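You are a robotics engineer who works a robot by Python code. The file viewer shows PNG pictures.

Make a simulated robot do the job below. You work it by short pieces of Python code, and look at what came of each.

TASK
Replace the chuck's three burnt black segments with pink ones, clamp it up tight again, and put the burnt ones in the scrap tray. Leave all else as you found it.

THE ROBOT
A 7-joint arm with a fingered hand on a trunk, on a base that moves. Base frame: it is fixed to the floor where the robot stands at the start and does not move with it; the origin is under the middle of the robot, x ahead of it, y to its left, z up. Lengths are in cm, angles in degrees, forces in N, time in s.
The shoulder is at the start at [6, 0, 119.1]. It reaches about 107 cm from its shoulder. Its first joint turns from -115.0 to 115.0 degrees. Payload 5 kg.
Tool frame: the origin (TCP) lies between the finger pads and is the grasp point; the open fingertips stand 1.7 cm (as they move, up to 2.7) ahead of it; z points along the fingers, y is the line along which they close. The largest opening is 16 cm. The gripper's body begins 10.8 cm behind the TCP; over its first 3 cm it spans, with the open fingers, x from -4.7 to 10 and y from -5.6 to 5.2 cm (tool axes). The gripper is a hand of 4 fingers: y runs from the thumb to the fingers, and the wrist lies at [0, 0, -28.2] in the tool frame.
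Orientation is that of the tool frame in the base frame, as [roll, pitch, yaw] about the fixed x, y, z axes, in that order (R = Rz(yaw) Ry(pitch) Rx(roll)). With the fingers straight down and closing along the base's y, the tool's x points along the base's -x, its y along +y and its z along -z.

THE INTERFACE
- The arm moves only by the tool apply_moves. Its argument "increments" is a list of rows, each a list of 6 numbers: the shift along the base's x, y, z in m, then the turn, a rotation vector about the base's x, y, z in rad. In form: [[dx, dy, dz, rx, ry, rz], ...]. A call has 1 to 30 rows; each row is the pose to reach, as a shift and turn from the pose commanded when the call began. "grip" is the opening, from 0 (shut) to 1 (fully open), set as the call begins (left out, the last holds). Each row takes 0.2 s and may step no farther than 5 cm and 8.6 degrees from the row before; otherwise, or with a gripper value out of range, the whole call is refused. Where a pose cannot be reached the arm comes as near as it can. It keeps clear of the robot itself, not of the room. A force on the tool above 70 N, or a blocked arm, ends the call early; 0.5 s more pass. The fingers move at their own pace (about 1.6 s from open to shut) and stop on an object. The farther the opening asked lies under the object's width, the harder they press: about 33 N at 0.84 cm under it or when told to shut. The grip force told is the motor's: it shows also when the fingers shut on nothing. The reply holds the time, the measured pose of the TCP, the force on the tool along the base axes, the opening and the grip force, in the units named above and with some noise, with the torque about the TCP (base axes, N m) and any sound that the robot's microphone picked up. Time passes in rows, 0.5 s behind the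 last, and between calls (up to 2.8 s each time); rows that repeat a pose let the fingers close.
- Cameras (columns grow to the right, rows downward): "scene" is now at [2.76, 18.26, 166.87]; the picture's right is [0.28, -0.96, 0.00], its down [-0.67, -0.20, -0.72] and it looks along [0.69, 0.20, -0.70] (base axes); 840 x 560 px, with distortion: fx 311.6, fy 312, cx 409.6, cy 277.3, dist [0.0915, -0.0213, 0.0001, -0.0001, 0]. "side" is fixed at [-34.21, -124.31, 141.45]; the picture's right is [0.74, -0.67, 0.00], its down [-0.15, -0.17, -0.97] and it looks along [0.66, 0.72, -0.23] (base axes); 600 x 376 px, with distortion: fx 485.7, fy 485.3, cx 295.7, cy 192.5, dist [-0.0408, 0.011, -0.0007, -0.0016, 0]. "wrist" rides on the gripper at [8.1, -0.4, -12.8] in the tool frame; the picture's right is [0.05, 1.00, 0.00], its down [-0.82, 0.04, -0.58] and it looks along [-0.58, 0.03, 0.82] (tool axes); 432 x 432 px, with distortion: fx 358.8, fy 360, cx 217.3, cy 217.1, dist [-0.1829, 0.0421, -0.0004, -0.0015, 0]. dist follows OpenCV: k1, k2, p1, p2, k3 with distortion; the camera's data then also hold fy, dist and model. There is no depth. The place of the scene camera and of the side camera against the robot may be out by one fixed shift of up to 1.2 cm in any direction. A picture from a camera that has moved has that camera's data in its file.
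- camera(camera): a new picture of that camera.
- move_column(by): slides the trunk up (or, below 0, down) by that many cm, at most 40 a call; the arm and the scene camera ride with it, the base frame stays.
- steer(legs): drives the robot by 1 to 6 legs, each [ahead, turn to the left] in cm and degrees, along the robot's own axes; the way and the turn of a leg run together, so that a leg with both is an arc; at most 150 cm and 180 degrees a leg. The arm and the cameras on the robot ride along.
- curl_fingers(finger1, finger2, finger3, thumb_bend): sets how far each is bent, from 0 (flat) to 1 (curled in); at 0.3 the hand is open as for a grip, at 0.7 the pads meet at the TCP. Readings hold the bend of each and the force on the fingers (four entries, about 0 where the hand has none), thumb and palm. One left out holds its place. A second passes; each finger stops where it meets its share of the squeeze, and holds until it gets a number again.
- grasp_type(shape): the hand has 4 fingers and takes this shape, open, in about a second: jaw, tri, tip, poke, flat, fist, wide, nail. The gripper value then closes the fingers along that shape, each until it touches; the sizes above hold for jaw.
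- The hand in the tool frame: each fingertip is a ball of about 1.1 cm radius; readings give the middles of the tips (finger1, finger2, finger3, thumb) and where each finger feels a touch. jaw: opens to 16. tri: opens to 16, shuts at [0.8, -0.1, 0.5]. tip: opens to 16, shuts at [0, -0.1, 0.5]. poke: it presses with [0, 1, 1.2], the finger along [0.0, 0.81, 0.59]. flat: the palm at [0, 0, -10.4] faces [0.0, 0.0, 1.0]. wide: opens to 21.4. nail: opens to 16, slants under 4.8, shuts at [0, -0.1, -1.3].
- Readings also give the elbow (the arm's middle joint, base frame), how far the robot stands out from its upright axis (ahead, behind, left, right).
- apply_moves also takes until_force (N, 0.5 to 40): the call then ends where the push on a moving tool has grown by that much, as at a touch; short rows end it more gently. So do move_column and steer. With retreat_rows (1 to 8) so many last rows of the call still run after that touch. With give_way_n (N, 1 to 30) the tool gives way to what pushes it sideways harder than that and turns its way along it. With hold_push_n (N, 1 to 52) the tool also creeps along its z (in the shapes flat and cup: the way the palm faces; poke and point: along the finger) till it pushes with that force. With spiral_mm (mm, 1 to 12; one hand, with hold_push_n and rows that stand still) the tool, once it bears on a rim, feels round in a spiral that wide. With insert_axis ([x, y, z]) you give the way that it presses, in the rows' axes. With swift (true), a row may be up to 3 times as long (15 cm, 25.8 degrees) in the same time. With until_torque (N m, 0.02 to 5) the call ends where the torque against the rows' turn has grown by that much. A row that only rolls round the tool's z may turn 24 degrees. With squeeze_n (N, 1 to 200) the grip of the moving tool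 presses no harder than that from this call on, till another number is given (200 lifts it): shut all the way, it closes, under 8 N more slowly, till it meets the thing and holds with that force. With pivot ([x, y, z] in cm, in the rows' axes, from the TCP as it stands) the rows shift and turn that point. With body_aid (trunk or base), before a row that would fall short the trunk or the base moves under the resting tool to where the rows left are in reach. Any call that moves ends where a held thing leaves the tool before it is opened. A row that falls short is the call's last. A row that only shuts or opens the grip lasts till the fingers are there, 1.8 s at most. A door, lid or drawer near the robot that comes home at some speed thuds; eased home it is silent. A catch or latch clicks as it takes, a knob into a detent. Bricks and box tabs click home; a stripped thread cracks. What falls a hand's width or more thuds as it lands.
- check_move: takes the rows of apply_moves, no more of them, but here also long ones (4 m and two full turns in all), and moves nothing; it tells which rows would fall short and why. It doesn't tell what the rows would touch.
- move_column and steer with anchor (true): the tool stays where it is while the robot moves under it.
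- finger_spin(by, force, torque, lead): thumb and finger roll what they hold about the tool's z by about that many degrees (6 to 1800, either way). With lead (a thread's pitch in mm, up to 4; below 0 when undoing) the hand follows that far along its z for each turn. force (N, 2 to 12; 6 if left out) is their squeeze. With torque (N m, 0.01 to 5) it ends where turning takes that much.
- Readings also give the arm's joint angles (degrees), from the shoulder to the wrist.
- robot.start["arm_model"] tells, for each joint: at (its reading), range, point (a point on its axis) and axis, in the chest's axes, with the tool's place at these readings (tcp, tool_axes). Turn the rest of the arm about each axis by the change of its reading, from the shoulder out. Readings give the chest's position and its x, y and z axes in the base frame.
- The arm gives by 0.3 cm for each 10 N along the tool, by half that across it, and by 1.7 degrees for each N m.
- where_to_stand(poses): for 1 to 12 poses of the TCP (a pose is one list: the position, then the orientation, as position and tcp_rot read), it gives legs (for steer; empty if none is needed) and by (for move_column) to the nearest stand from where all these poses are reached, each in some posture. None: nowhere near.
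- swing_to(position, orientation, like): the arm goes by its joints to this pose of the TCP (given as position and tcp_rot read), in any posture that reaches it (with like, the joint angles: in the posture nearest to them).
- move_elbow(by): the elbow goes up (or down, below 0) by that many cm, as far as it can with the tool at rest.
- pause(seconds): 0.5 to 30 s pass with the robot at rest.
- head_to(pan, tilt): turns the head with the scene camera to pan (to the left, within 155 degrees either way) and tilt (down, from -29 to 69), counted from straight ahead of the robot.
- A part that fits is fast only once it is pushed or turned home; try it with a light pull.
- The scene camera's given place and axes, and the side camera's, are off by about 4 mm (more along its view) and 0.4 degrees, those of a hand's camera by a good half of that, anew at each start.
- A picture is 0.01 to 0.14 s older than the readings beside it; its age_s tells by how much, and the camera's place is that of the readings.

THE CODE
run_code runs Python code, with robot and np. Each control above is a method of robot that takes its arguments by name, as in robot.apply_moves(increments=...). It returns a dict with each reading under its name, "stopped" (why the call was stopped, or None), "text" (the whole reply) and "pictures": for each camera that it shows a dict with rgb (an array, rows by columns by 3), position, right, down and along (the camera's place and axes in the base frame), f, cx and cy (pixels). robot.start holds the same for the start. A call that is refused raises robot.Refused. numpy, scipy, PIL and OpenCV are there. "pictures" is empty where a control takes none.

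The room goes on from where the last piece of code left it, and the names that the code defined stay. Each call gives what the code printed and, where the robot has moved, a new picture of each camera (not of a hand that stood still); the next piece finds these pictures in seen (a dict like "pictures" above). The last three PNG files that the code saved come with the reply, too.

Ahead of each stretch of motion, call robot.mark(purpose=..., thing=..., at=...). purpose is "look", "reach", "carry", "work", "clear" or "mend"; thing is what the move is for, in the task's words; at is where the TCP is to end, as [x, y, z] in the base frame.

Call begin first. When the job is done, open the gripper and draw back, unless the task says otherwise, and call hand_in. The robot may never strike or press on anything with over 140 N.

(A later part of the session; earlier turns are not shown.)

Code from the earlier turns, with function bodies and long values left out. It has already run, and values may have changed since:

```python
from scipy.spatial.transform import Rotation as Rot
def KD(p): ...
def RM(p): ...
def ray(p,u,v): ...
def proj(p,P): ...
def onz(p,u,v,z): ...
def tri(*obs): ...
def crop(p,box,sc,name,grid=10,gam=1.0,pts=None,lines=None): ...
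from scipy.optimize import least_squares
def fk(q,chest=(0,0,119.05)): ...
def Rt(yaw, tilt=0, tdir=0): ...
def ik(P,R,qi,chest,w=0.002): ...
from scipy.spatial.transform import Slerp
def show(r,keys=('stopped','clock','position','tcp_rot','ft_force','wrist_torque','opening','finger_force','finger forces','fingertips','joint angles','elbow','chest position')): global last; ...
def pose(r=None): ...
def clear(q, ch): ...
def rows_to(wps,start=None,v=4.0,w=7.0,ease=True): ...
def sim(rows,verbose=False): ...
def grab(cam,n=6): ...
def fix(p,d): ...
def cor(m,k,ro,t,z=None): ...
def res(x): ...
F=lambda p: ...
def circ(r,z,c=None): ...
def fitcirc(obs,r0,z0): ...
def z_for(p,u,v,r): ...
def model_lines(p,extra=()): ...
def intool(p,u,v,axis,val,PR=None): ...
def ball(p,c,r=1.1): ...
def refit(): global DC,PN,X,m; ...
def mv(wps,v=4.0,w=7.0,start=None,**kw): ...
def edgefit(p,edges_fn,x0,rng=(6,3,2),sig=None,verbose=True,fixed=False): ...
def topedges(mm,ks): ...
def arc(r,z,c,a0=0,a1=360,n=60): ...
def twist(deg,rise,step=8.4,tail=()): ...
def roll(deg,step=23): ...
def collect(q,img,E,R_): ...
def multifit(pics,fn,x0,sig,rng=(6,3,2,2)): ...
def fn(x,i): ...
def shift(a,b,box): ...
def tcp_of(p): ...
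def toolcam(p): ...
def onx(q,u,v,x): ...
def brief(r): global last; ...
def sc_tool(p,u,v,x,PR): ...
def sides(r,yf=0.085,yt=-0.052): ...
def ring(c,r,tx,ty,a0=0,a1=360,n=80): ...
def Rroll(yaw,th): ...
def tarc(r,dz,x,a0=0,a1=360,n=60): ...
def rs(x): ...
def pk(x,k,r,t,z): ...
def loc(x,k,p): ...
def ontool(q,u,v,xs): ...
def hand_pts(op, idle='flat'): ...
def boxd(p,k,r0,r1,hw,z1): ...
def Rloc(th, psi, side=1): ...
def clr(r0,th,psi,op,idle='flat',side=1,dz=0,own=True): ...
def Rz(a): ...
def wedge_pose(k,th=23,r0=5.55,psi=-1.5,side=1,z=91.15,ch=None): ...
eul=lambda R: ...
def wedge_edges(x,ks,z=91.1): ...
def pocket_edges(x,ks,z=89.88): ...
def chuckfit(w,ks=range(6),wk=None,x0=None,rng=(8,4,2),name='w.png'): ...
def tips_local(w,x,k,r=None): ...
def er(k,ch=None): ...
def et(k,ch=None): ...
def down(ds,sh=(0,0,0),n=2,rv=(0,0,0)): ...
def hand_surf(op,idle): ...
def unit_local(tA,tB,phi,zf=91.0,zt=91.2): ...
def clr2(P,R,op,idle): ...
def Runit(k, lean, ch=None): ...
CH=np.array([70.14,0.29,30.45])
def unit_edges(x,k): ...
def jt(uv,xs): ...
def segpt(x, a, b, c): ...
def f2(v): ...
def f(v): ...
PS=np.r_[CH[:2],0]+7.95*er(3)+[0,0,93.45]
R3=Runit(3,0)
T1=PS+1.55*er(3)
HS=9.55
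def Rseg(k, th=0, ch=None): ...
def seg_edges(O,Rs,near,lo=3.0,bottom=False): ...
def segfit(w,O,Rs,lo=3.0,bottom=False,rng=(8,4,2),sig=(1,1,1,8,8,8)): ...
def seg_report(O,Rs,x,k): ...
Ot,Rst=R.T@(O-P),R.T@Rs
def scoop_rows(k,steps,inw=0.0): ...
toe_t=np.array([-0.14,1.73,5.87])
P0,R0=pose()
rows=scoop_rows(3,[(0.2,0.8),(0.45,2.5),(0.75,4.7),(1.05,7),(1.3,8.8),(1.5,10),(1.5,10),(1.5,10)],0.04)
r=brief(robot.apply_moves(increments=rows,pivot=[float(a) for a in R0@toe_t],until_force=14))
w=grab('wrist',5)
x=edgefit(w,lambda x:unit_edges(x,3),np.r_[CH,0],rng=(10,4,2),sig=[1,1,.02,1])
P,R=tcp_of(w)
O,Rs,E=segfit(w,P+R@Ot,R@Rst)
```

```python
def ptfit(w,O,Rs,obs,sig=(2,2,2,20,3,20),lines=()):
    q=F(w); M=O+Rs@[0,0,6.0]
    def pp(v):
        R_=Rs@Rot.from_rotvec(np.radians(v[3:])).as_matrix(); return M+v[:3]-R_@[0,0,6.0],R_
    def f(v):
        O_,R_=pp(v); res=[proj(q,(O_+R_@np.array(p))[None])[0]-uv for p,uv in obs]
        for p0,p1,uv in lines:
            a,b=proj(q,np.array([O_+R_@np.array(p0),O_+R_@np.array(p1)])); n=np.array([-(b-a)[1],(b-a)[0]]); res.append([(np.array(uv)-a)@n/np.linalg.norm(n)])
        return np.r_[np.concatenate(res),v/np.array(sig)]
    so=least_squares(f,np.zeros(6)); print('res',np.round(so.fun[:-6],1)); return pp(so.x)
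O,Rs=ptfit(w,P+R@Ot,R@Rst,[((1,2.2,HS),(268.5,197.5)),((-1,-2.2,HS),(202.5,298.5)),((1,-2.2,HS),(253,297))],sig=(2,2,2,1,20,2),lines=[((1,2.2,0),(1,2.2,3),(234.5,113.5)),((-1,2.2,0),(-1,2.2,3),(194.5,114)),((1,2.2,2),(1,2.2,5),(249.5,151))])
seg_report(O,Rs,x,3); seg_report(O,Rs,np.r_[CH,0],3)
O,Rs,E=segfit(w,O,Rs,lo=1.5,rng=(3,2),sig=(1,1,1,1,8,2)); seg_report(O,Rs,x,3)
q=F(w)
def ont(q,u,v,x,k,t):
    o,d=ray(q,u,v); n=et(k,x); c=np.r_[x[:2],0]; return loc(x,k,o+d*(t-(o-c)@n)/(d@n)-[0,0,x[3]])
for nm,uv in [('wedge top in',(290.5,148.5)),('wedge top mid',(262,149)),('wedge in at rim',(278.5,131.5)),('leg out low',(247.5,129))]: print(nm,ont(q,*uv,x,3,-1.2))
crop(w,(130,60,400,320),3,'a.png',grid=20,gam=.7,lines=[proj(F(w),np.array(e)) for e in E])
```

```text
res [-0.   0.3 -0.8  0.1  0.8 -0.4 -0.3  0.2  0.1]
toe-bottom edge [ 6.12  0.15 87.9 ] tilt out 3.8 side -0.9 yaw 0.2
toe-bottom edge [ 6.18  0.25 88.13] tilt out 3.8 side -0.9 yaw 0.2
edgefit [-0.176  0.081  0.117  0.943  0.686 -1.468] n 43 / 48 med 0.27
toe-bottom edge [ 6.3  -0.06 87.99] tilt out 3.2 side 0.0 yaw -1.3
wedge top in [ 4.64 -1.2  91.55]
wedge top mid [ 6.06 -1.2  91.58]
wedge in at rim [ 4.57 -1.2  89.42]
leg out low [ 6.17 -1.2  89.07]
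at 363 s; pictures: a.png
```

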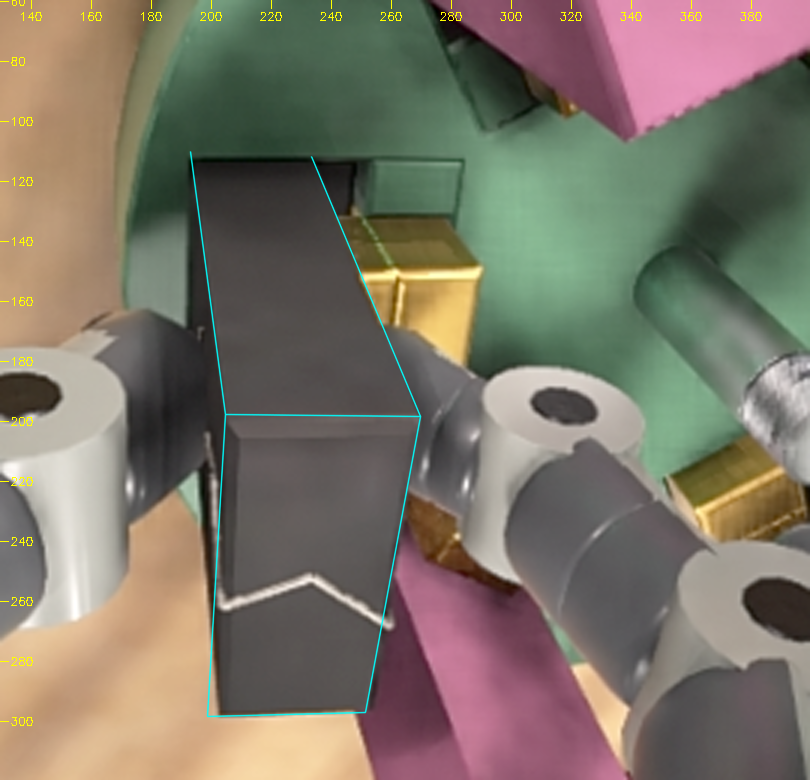

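```python
def rows_abs(wps,start=None):
    P0,R0=start or pose()
    return [[float(a) for a in np.r_[(np.array(P)-P0)/100,Rot.from_matrix(R@R0.T).as_rotvec()]] for P,R in wps]
def rot_about(P,R,c,ax,deg,sh=(0,0,0)):
    Q=Rot.from_rotvec(np.array(ax)*np.radians(deg)).as_matrix(); return c+Q@(P-c)+np.array(sh),Q@R
P0,R0=pose()
P1,R1=rot_about(P0,R0,P0+R0@[0,0,.5],et(3),-3.5,-0.1*er(3))
c=P1+R1@toe_t
wps=[(P1,R1)]+[rot_about(P1,R1,c,et(3),t,[0,0,l]) for l,t in [(0.15,0),(0.4,0.3),(0.65,1.2),(0.85,2.2),(1.05,3.3),(1.05,3.3),(1.05,3.3)]]
r=brief(robot.apply_moves(increments=rows_abs(wps),until_force=12))
def look3(k,name='a.png'):
    global w,x,O,Rs,P,R
    w=grab('wrist',5); x=edgefit(w,lambda x:unit_edges(x,k),np.r_[CH,0],rng=(10,4,2),sig=[1,1,.02,.1]); tips_local(w,x,k)
    P,R=tcp_of(w)
    O,Rs,E=segfit(w,P+R@Ot,R@Rst,lo=1.5,rng=(6,3,2),sig=(1,1,1,1,8,2)); seg_report(O,Rs,np.r_[x[:3],0],k)
    crop(w,(130,60,400,320),3,name,grid=20,gam=.7,lines=[proj(F(w),np.array(e)) for e in E])
    crop(w,(180,80,320,200),7,'b.png',grid=10,gam=.6)
Rst=Rot.from_euler('x',-3,degrees=True).as_matrix()@Rst if False else Rst
look3(3)
crop(grab('scene',8),(530,265,630,345),9,'s.png',gam=.7)
```

```text
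None [62.58, -4.13, 94.85] [171.1, 0.1, 120.6] F [1.91, 1.32, -4.17] T [0.0, -0.04, 0.04] open 1.47 [0.0, 24.0, 0.0, 0.0, 22.5] [-0.04, 1.87, 0.68] [-0.02, -1.78, 0.34] idle 10.7 9.45 ['touch: [-, [0.02, 1.16, 0.6], -, [0.06, -0.88, 0.44]]']
edgefit [70.213  0.183 30.451  0.21 ] n 46 / 59 med 0.35
finger [ 6.68 -0.06 94.14]  thumb [10.34 -0.07 93.92]  tcp [62.72 -4.11 94.74] [171.1   0.1 120.6]
edgefit [-0.306  0.451  0.356  3.121  2.586  0.819] n 29 / 48 med 0.12
toe-bottom edge [ 6.32 -0.85 89.46] tilt out 5.6 side 2.3 yaw 1.2
at 365 s; pictures: scene, wrist, side, a.png, b.png, s.png
```

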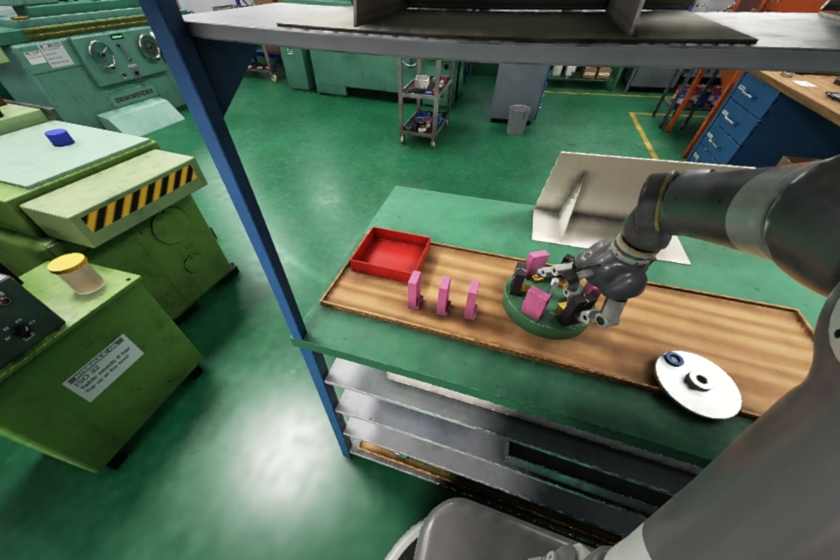

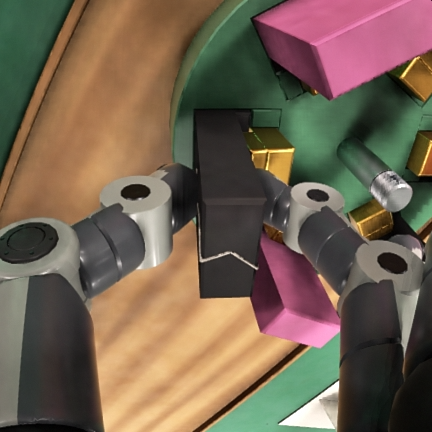

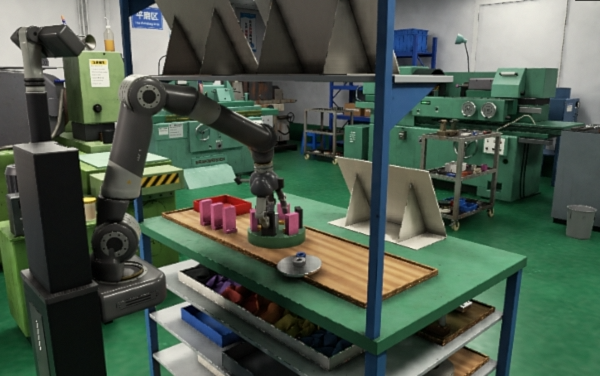

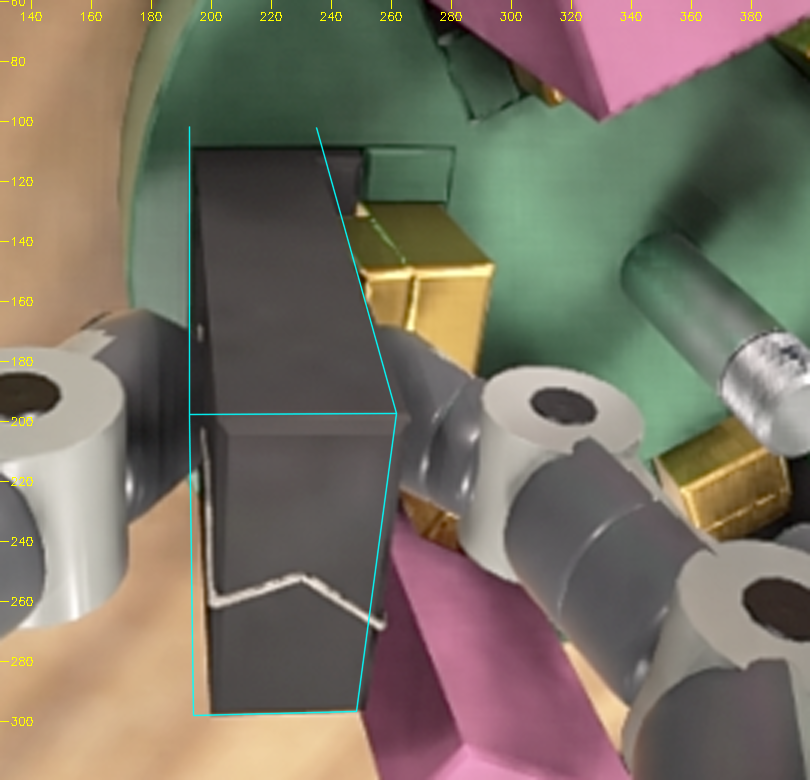

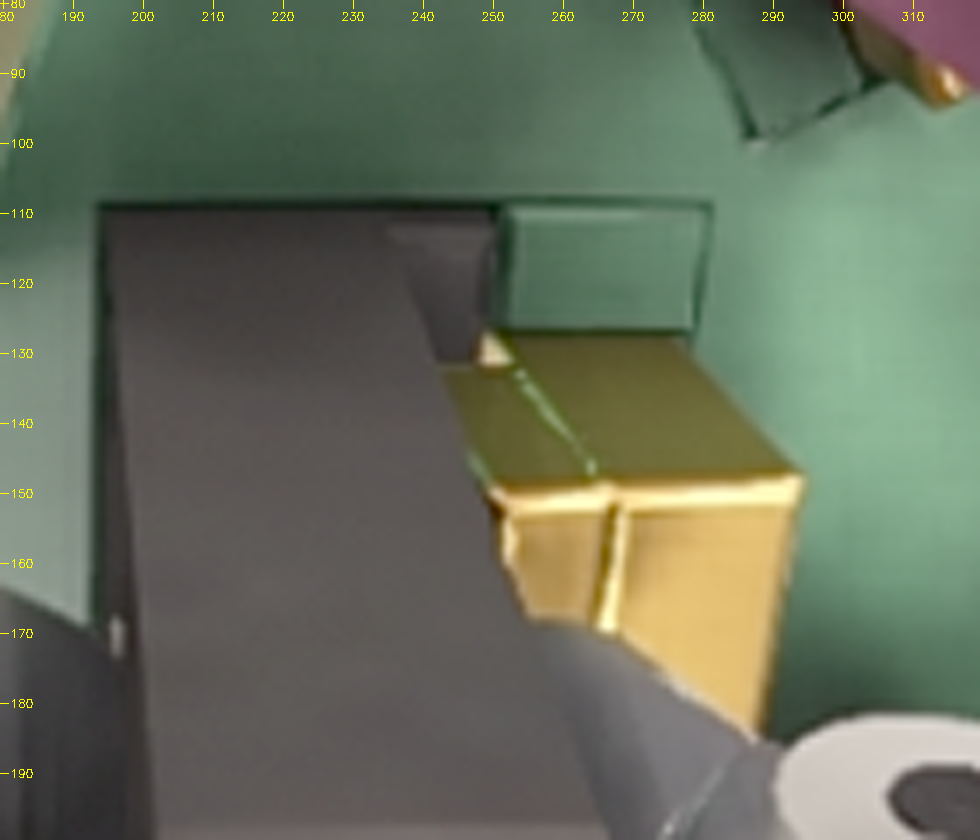

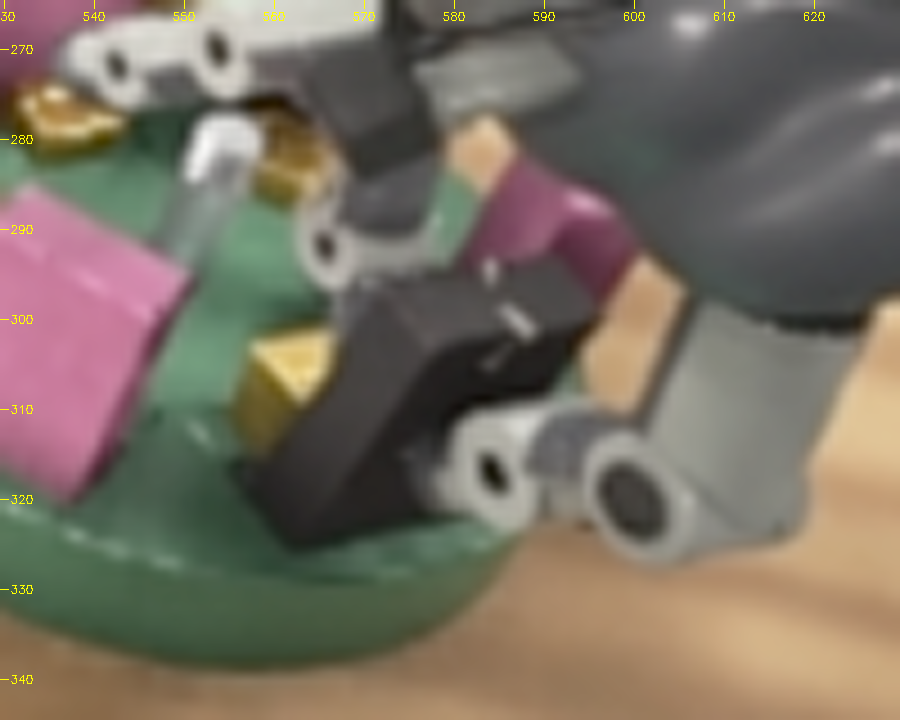

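```python
q=F(w)
print('rim slot',ont(q,276,127.3,x,3,-1.3),'rim pocket',ont(q,270,108.7,x,3,-2.33))
for nm,uv,t in [('wedge top in',(294.7,147.5),-1.2),('wedge top mid',(265.5,148.5),-1.2),('wedge in low',(276,127.3),-1.2),('nose under',(252,132),-1.2),('toe top tip',(250.5,111.8),-2.2),('toe root',(235.5,112),-2.2),('seg top in',(266,197.5),-2.2),('seg top out',(202.5,198),-2.2),('seg out low',(195,110),-2.2)]: print(nm,ont(q,*uv,x,3,t))
print(x)
```

```text
rim slot [ 4.66 -1.3  89.71] rim pocket [ 5.13 -2.33 89.71]
wedge top in [ 4.42 -1.2  92.11]
wedge top mid [ 5.93 -1.2  92.2 ]
wedge in low [ 4.57 -1.2  89.45]
nose under [ 6.09 -1.2  90.13]
toe top tip [ 6.2  -2.2  89.86]
toe root [ 7.   -2.2  89.91]
seg top in [ 7.66 -2.2  98.06]
seg top out [ 9.66 -2.2  97.94]
seg out low [ 9.03 -2.2  89.59]
[70.213  0.183 30.451  0.21 ]
at 365 s; pictures: none, as the robot has not moved
```

```python
cb=pk(x,3,6.09,0,88.47+x[3]); toe_t2=R.T@(cb-P); toe_t2[0]=0; print(toe_t2)
P0,R0=pose(); c=P0+R0@toe_t2
sch=[(0.15,0.7),(0.35,2.0),(0.55,3.6),(0.72,5.3),(0.86,7.0),(0.98,8.8),(1.08,10.5),(1.17,12.2),(1.27,14),(1.42,16),(1.7,17.5),(2.1,18),(2.4,18),(2.4,18),(2.4,18)]
wps=[rot_about(P0,R0,c,et(3),t,np.array([0,0,l])-0.08*er(3)) for l,t in sch]
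rows=rows_abs(wps); sim(rows)
r=brief(robot.apply_moves(increments=rows,until_force=16))
w=grab('wrist',5)
crop(w,(130,40,400,320),3,'a.png',grid=20,gam=.7)
crop(grab('side',8),(235,175,310,250),11,'sd.png',gam=.7)
crop(grab('scene',8),(530,265,630,345),9,'s.png',gam=.7)
```

```text
[0.    1.579 6.378]
n 15 end q [ 34.  -2.  17. 123.  16.  52. -80.] max err 0.0 min shelf gap 6.8
None [61.13, -5.07, 96.25] [153.2, 0.5, 120.4] F [-0.96, -0.93, -1.32] T [-0.07, 0.1, -0.01] open 1.47 [0.0, 22.2, 0.0, 0.0, 25.1] [-0.01, 1.75, 0.59] [0.0, -1.91, 0.23] idle 10.7 9.45 ['touch: [-, [-0.04, 1.02, 0.59], -, [0.02, -0.98, 0.29]]']
at 369 s; pictures: scene, wrist, side, a.png, sd.png, s.png
```

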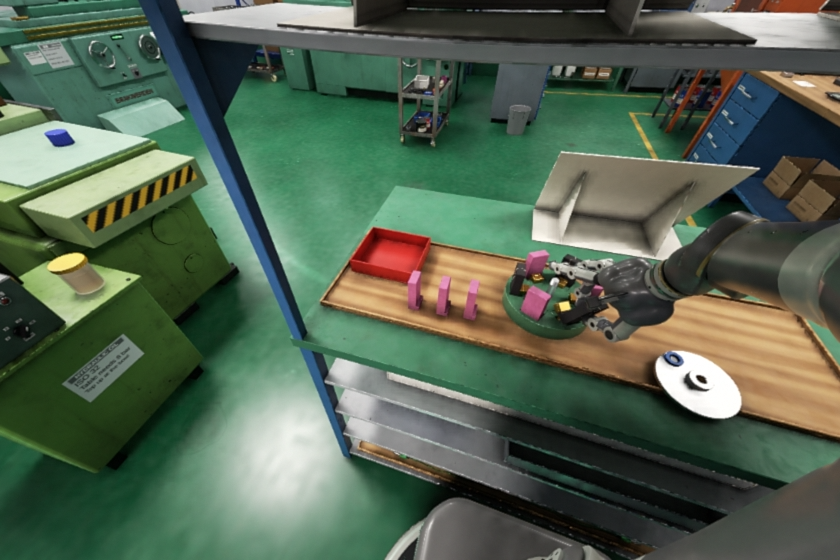

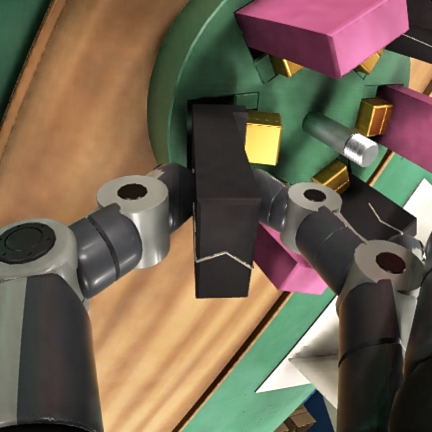

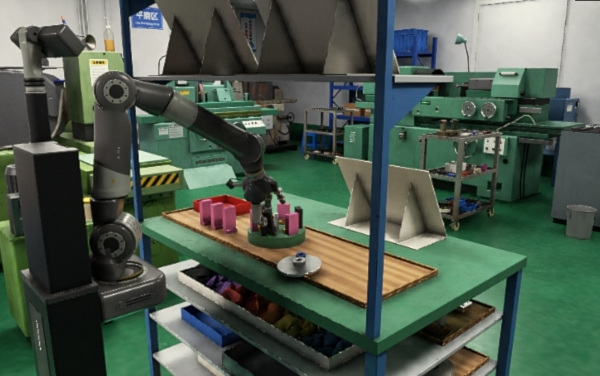

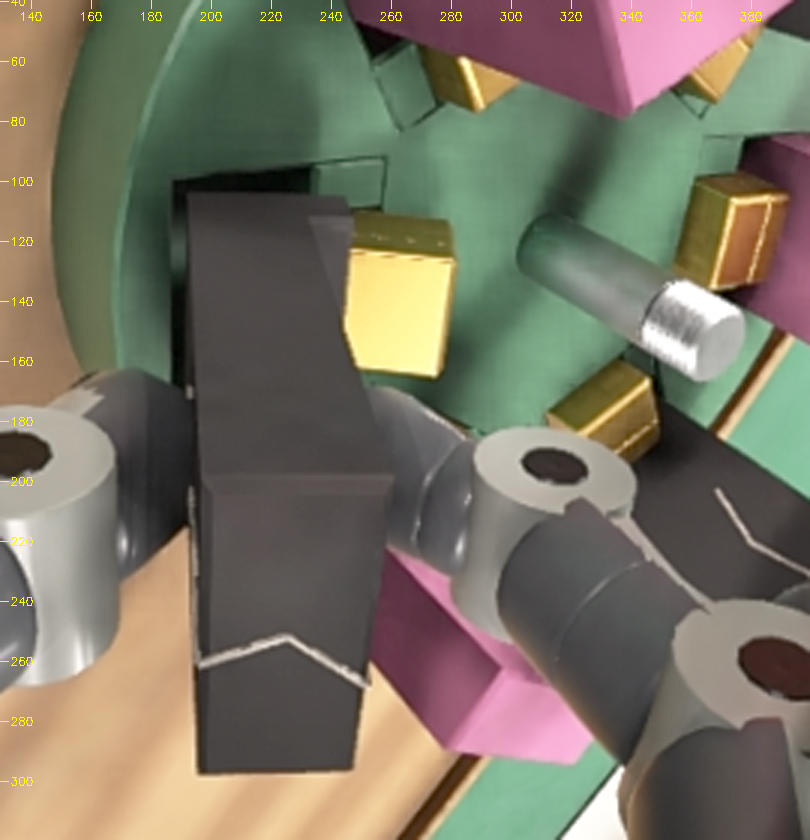

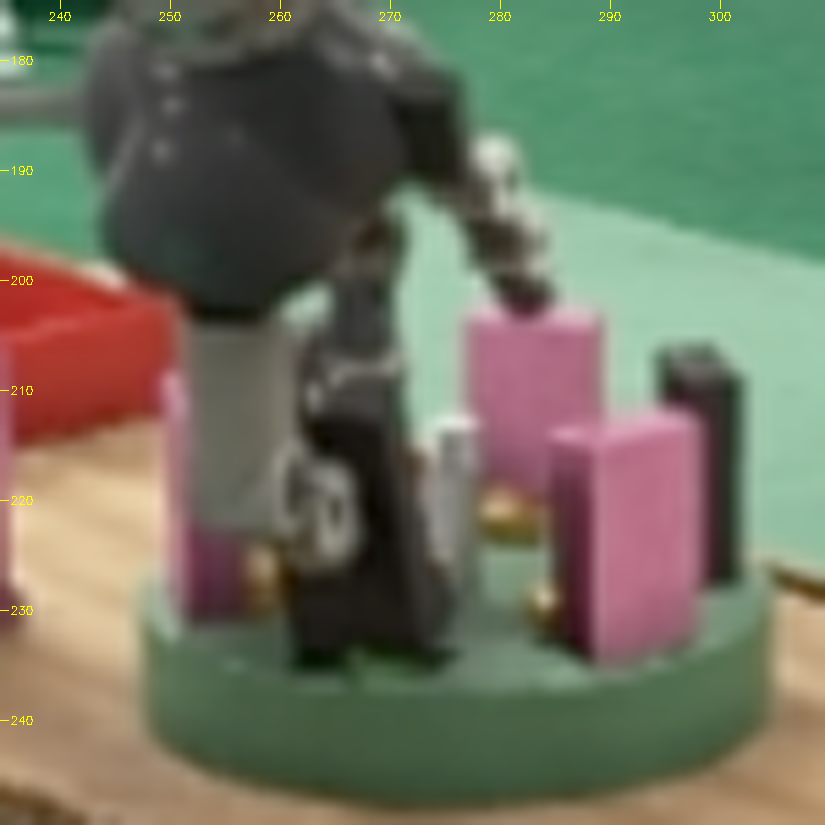

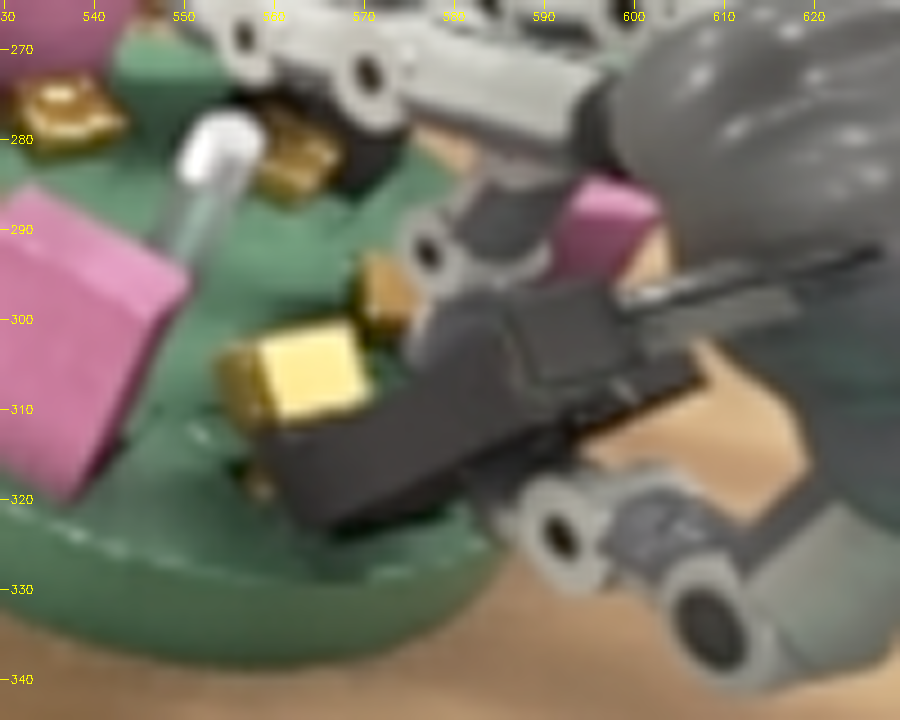

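```python
crop(w,(215,85,305,180),10,'b.png',grid=10,gam=.6)
x=chuckfit(w,ks=[2,1,3],wk=[1],name='w.png',rng=(10,4,2))
s=grab('scene',16); crop(s,(545,285,590,330),20,'s.png',grid=5,gam=.7)
```

```text
edgefit [69.687  0.145 30.336  0.589] n 75 / 176 med 0.42
at 369 s; pictures: b.png, w.png, s.png
```

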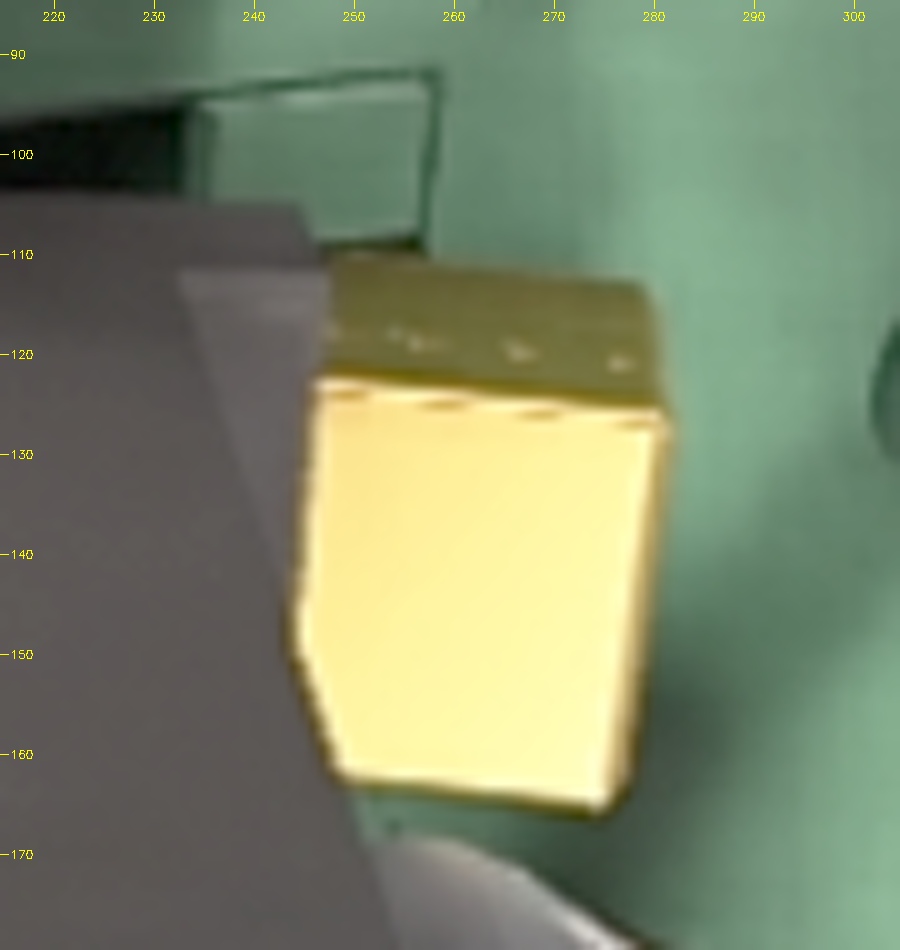

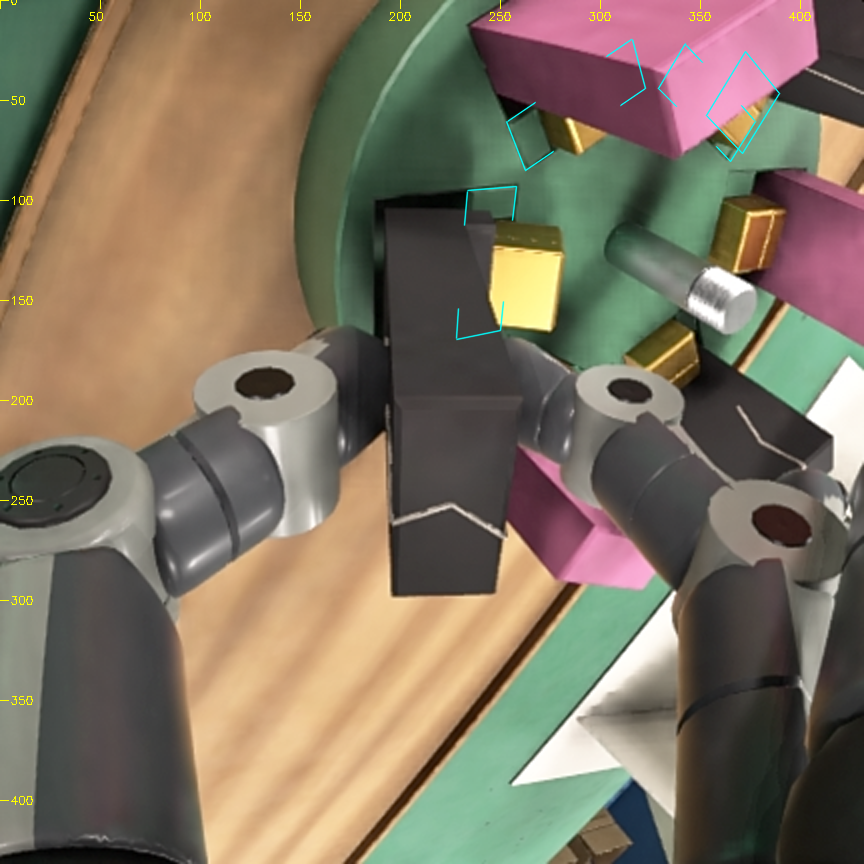

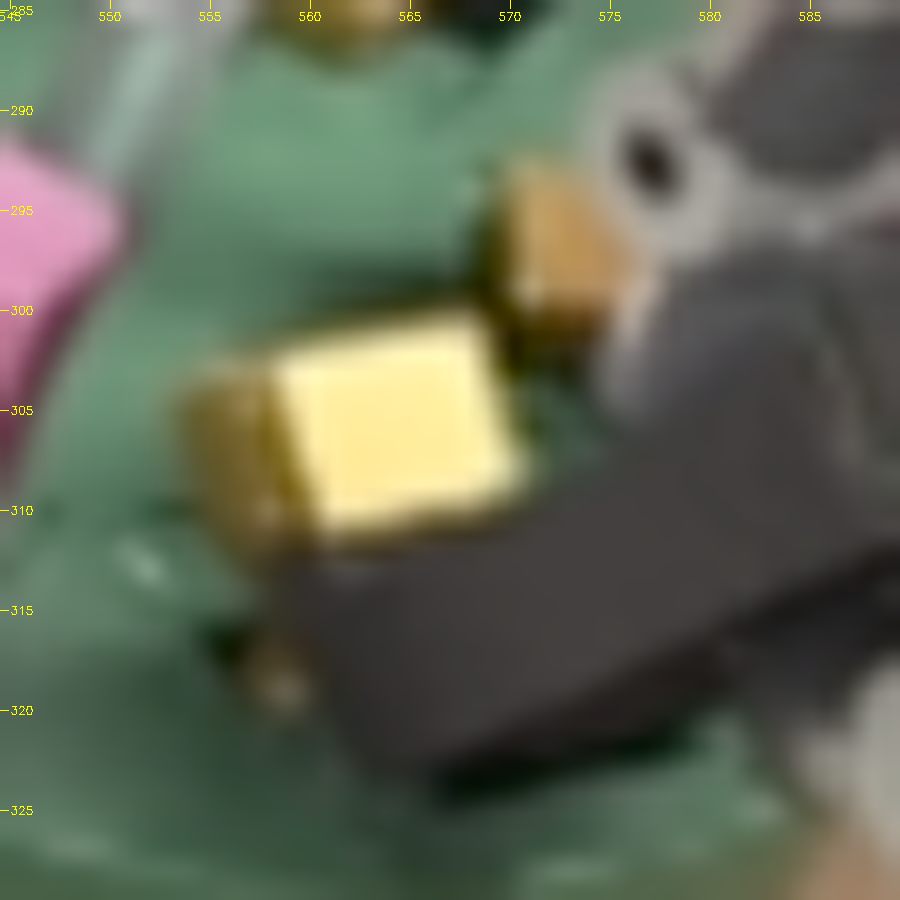

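```python
q=F(w)
x=edgefit(w,lambda x:unit_edges(x,3)+[arc(0.8,95.4+x[3],x,0,360,20)]+pocket_edges(x,[],89.88)+wedge_edges(x,[0],91.1+x[3]),np.r_[CH,0.1],rng=(8,4,2),sig=[1,1,.05,1])
print('rim slot',ont(q,256.5,108,x,3,-1.3),'rim pocket',ont(q,258.5,91.5,x,3,-2.33))
for nm,uv,t in [('nose top out near',(282,126),-1.2),('nose low out near',(246,122),-1.2),('nose top out far',(277,166),1.2),('top in near',(279.5,112.7),-1.2),('in face near',(248,110),-1.2),('toe top tip',(247.5,111.5),-2.2),('toe root',(232.5,111.7),-2.2),('toe bottom',(244.5,105),-2.2),('out bottom',(192,103.5),-2.2),('seg top in',(260,197.5),-2.2)]: print(nm,ont(q,*uv,x,3,t))
# width of the nose face gives its distance
for z in (91.5,92,92.5,93):
    a=onz(q,282,126,z);b=onz(q,277,166,z); print(z,loc(x,3,a),loc(x,3,b))
qs=F(s)
for uvw,uvs in [((282,126),(558.2,302.5)),((277,166),(568.7,300)),((246,122),(560.5,311.7))]:
    o1,d1=ray(q,*uvw); o2,d2=ray(qs,*uvs); t=np.linalg.lstsq(np.c_[d1,-d2],o2-o1,rcond=None)[0]; print(loc(x,3,o1+d1*t[0]),np.linalg.norm(o1+d1*t[0]-o2-d2*t[1]).round(2))
```

```text
edgefit [69.889  0.235 30.578  0.221] n 81 / 110 med 0.26
rim slot [ 4.47 -1.3  89.87] rim pocket [ 4.5  -2.33 89.94]
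nose top out near [ 4.56 -1.2  92.64]
nose low out near [ 6.17 -1.2  91.51]
nose top out far [ 4.56  1.2  92.72]
top in near [ 3.39 -1.2  90.75]
in face near [ 5.01 -1.2  89.79]
toe top tip [ 6.8  -2.2  92.53]
toe root [ 7.55 -2.2  92.33]
toe bottom [ 6.4  -2.2  91.57]
out bottom [ 8.95 -2.2  90.49]
seg top in [10.61 -2.2  99.67]
91.5 [ 3.47 -0.56 91.5 ] [ 3.4   2.11 91.5 ]
92 [ 3.87 -0.8  92.  ] [ 3.8  1.8 92. ]
92.5 [ 4.27 -1.03 92.5 ] [ 4.2   1.48 92.5 ]
93 [ 4.67 -1.27 93.  ] [ 4.6   1.16 93.  ]
[ 4.76 -1.32 93.11] 0.04
[ 5.28  0.63 93.84] 0.16
[ 6.17 -1.2  91.72] 0.11
at 369 s; pictures: none, as the robot has not moved
```

```python
robot.mark(purpose='carry',thing='near burnt segment to the scrap tray',at=[77,37.5,92])
P0,R0=pose()
d=0.55*er(3)+np.array([0,0,0.83])
rows=rows_abs([(P0+d*s_,R0) for s_ in (0.15,0.4,0.8,1.4,2.3,3.5,4.6,5.2)])
r=brief(robot.apply_moves(increments=rows))
w=grab('wrist',5)
crop(w,(130,0,400,260),3,'a.png',grid=20,gam=.7)
crop(grab('side',8),(235,175,310,250),11,'sd.png',gam=.7)
crop(grab('scene',12),(530,265,630,345),9,'s.png',gam=.7)
```

```text
None [58.79, -6.43, 100.4] [153.1, 0.5, 120.5] F [-0.3, -0.5, -2.8] T [0.01, -0.01, 0.01] open 1.46 [0.1, 22.7, 0.0, 0.0, 23.5] [-0.01, 1.75, 0.59] [0.0, -1.91, 0.23] idle 10.7 9.45 ['touch: [-, [0.06, 0.98, 0.61], -, [0.07, -0.99, 0.41]]']
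at 371 s; pictures: scene, wrist, side, a.png, sd.png, s.png
```

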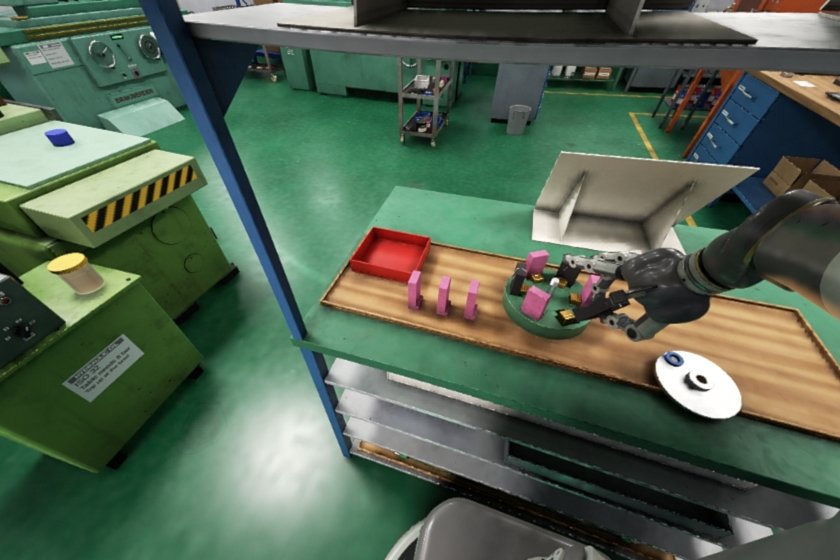

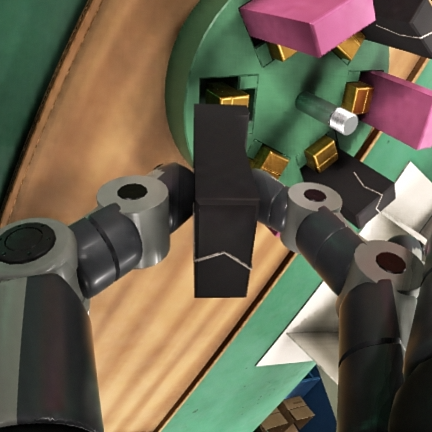

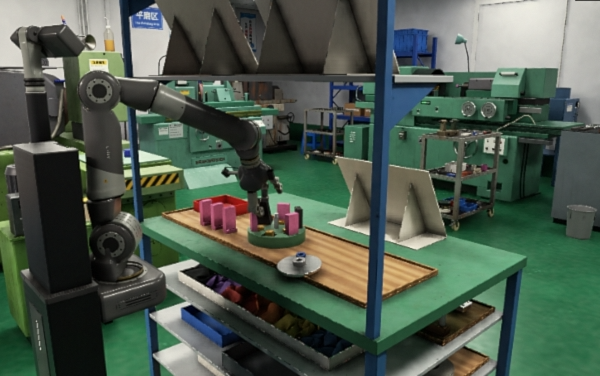

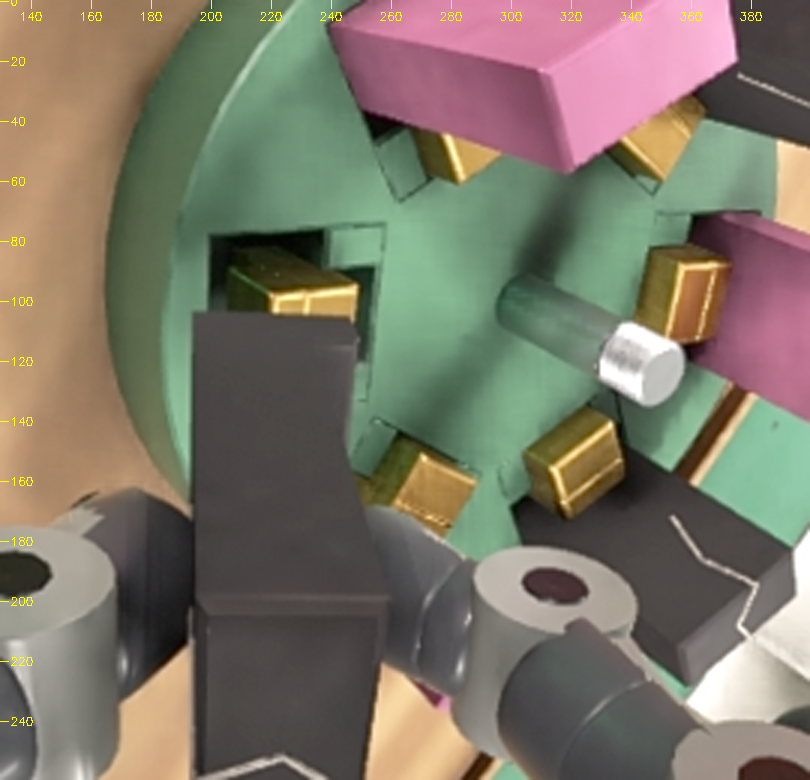

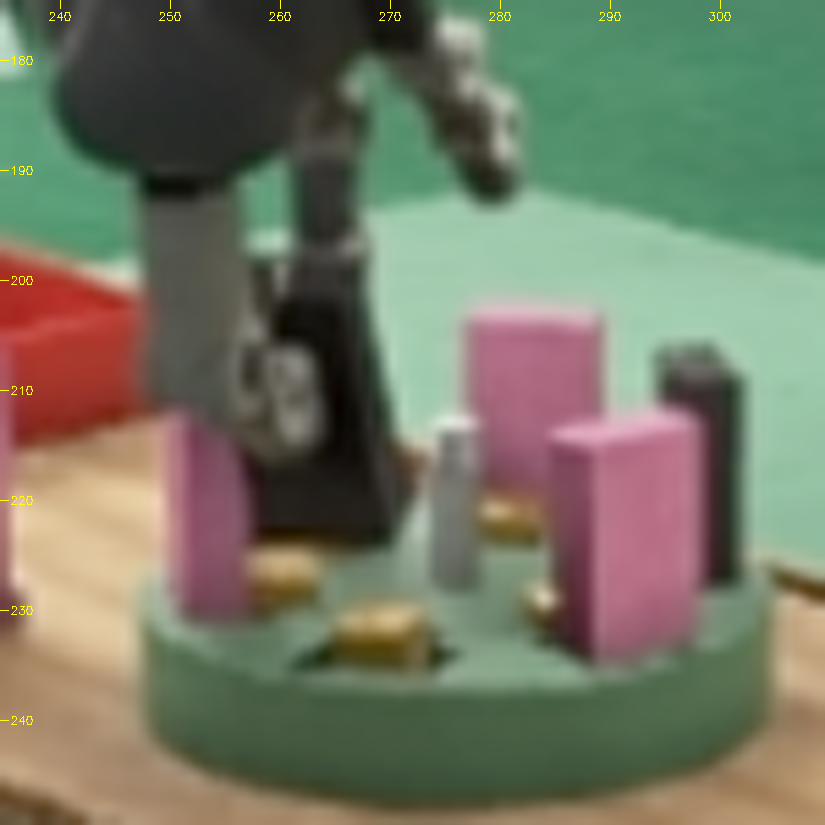

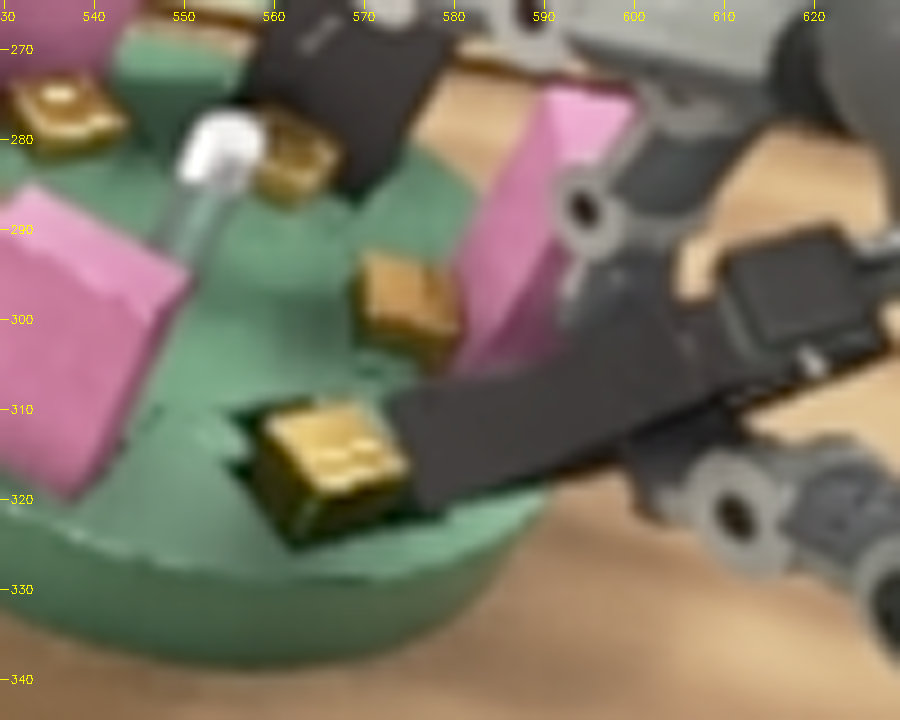

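```python
s=grab('scene',8); sd=grab('side',8); qs=F(s); qd=F(sd)
crop(s,(340,218,445,290),9,'s.png',grid=10,gam=.8)
crop(sd,(185,188,260,225),12,'sd.png',grid=10,gam=.8)
wK3=w
```

```text
at 371 s; pictures: s.png, sd.png
```

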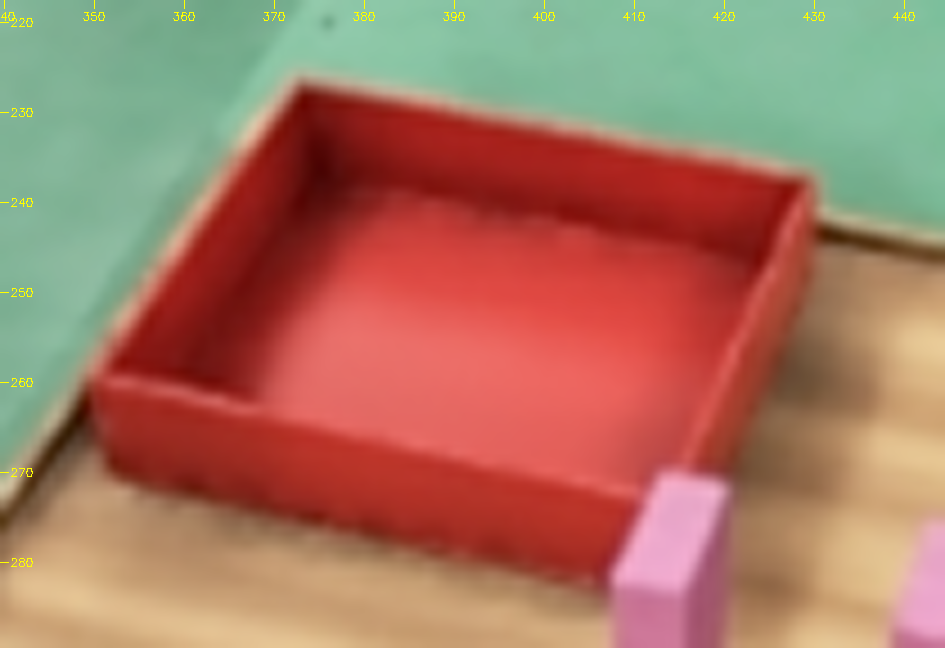

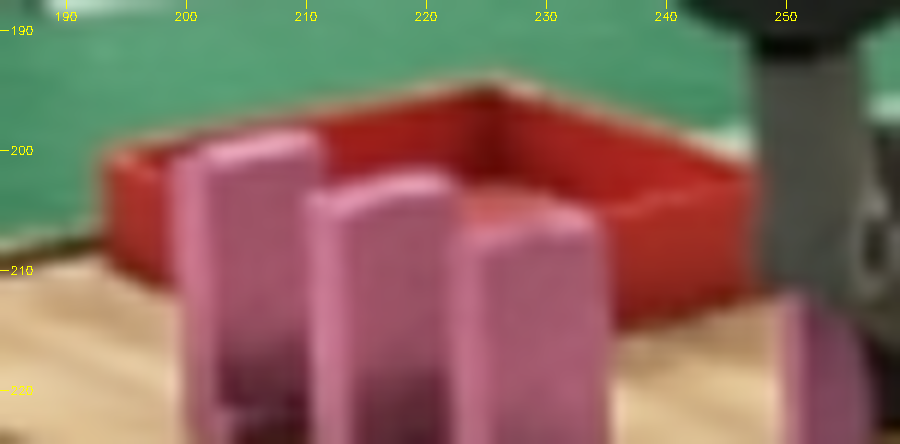

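```python
for uv in [(349.5,259.5),(372.5,226),(430.5,237)]: print(onz(qs,*uv,90.9).round(1))
print(onz(qs,351.5,270,86).round(1),onz(qs,400,241.5,86.3).round(1))
RT=Rt(180,36,0); PT=np.array([77.0,39.0,92.9])
robot.mark(purpose='carry',thing='near burnt segment to the scrap tray',at=[float(a) for a in PT])
P0,R0=pose(); sl=Slerp([0,1],Rot.from_matrix([R0,RT]))
Ri=lambda t:sl(t).as_matrix()
wps=[(np.array([58.8,-5.8,103.0]),Ri(.05)),(np.array([60.5,-1,104.6]),Ri(.17)),(np.array([71,22,104.2]),Ri(.7)),(np.array([76,35.5,102]),Ri(.95)),(PT+[0,0,6],RT),(PT+[0,0,1.5],RT)]
rows=rows_to(wps,v=3.5,w=6.5); sim(rows)
print(robot.check_move(increments=rows)['text'])
```

```text
[67.7 52.1 90.9]
[84.2 51.8 90.9]
[83.9 33.1 90.9]
[68.6 52.6 86. ] [84.9 43.1 86.3]
n 19 end q [-18.  35.  33.  83. -73.  59. -33.] max err 0.0 min shelf gap 4.3
every row is in reach
fingertips at the last pose, as now bent (base frame): [[74.5, 49.7, 92.9], [77.3, 40.6, 94.0], [79.7, 48.4, 95.9], [77.1, 37.0, 94.3]]
at 371 s; pictures: scene, wrist, side
```

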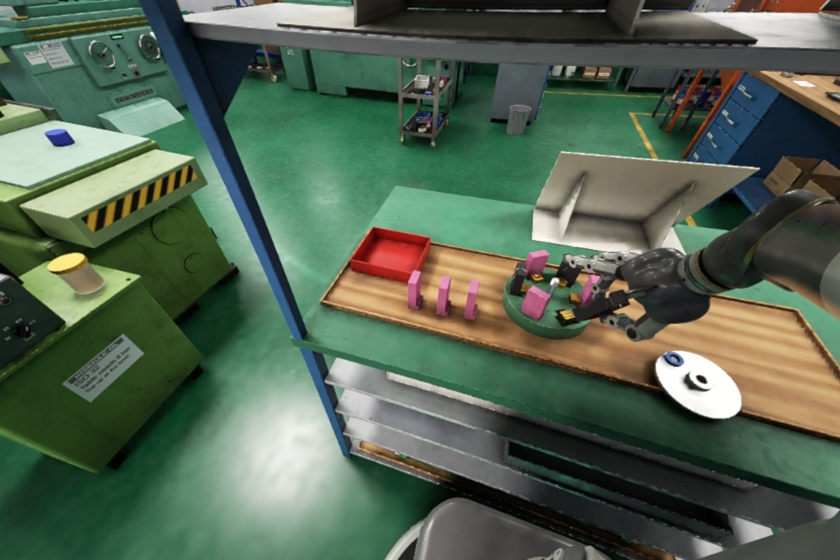

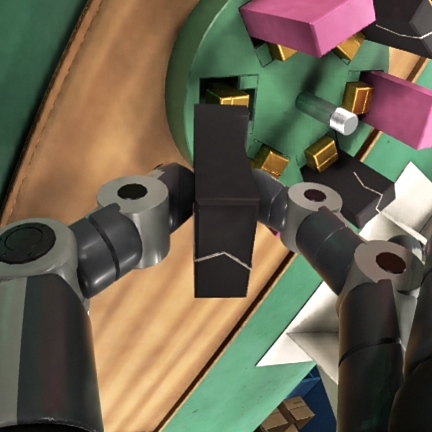

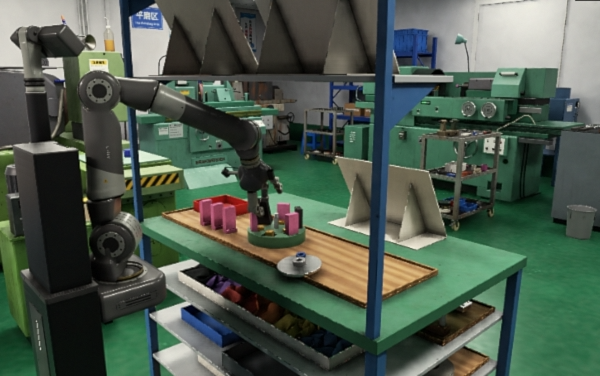

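```python
r=show(robot.apply_moves(increments=rows))
r=brief(robot.apply_moves(increments=down([0.4,0.9,1.3,1.6,1.9,2.2]),until_force=2.5))
w=grab('wrist',2)
crop(grab('scene',4),(340,180,470,320),6,'s.png',gam=.8)
crop(grab('side',6),(175,160,270,240),9,'sd.png',gam=.8)
```

```text
stopped: None | clock: 375.8 | position: [76.9, 38.96, 94.52] | tcp_rot: [179.8, 35.9, 179.4] | ft_force: [0.0, -1.6, -2.4] | wrist_torque: [0.02, 0.04, 0.01] | opening: 1.58 | finger_force: 25.0 | finger forces: [0.1, 24.4, 0.0, 0.0, 24.3, 0.0] | fingertips: [[3.1, 10.7, -0.1], [0.02, 1.62, 0.62], [-2.99, 9.45, 0.43], [0.02, -1.98, 0.33]] | joint angles: [-16.2, 35.8, 34.9, 83.1, -74.9, 60.1, -31.9] | elbow: [37.21, 9.11, 128.74] | chest position: [7.45, -0.03, 99.14]
   >> ['touch: [-, [0.02, 0.9, 0.43], -, [-0.03, -1.12, 0.34]]', "joints allow a turn about the tool's z of: [210.0, -140.0]"]
stopped in row 6: the force on the tool changed by as much as was asked; the commanded pose now lies on the row's line, as far along as the tool got [77.06, 38.94, 92.58] [179.8, 35.9, 179.4] F [-0.7, -0.8, -1.0] T [0.0, 0.03, -0.01] open 1.59 [0.0, 24.5, 0.1, 0.0, 24.7] [0.06, 1.54, 0.5] [0.02, -1.98, 0.33] idle 10.7 9.45 ['touch: [-, [-0.03, 0.94, 0.49], -, [0.01, -1.11, 0.4]]']
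at 378 s; pictures: scene, wrist, side, s.png, sd.png
```

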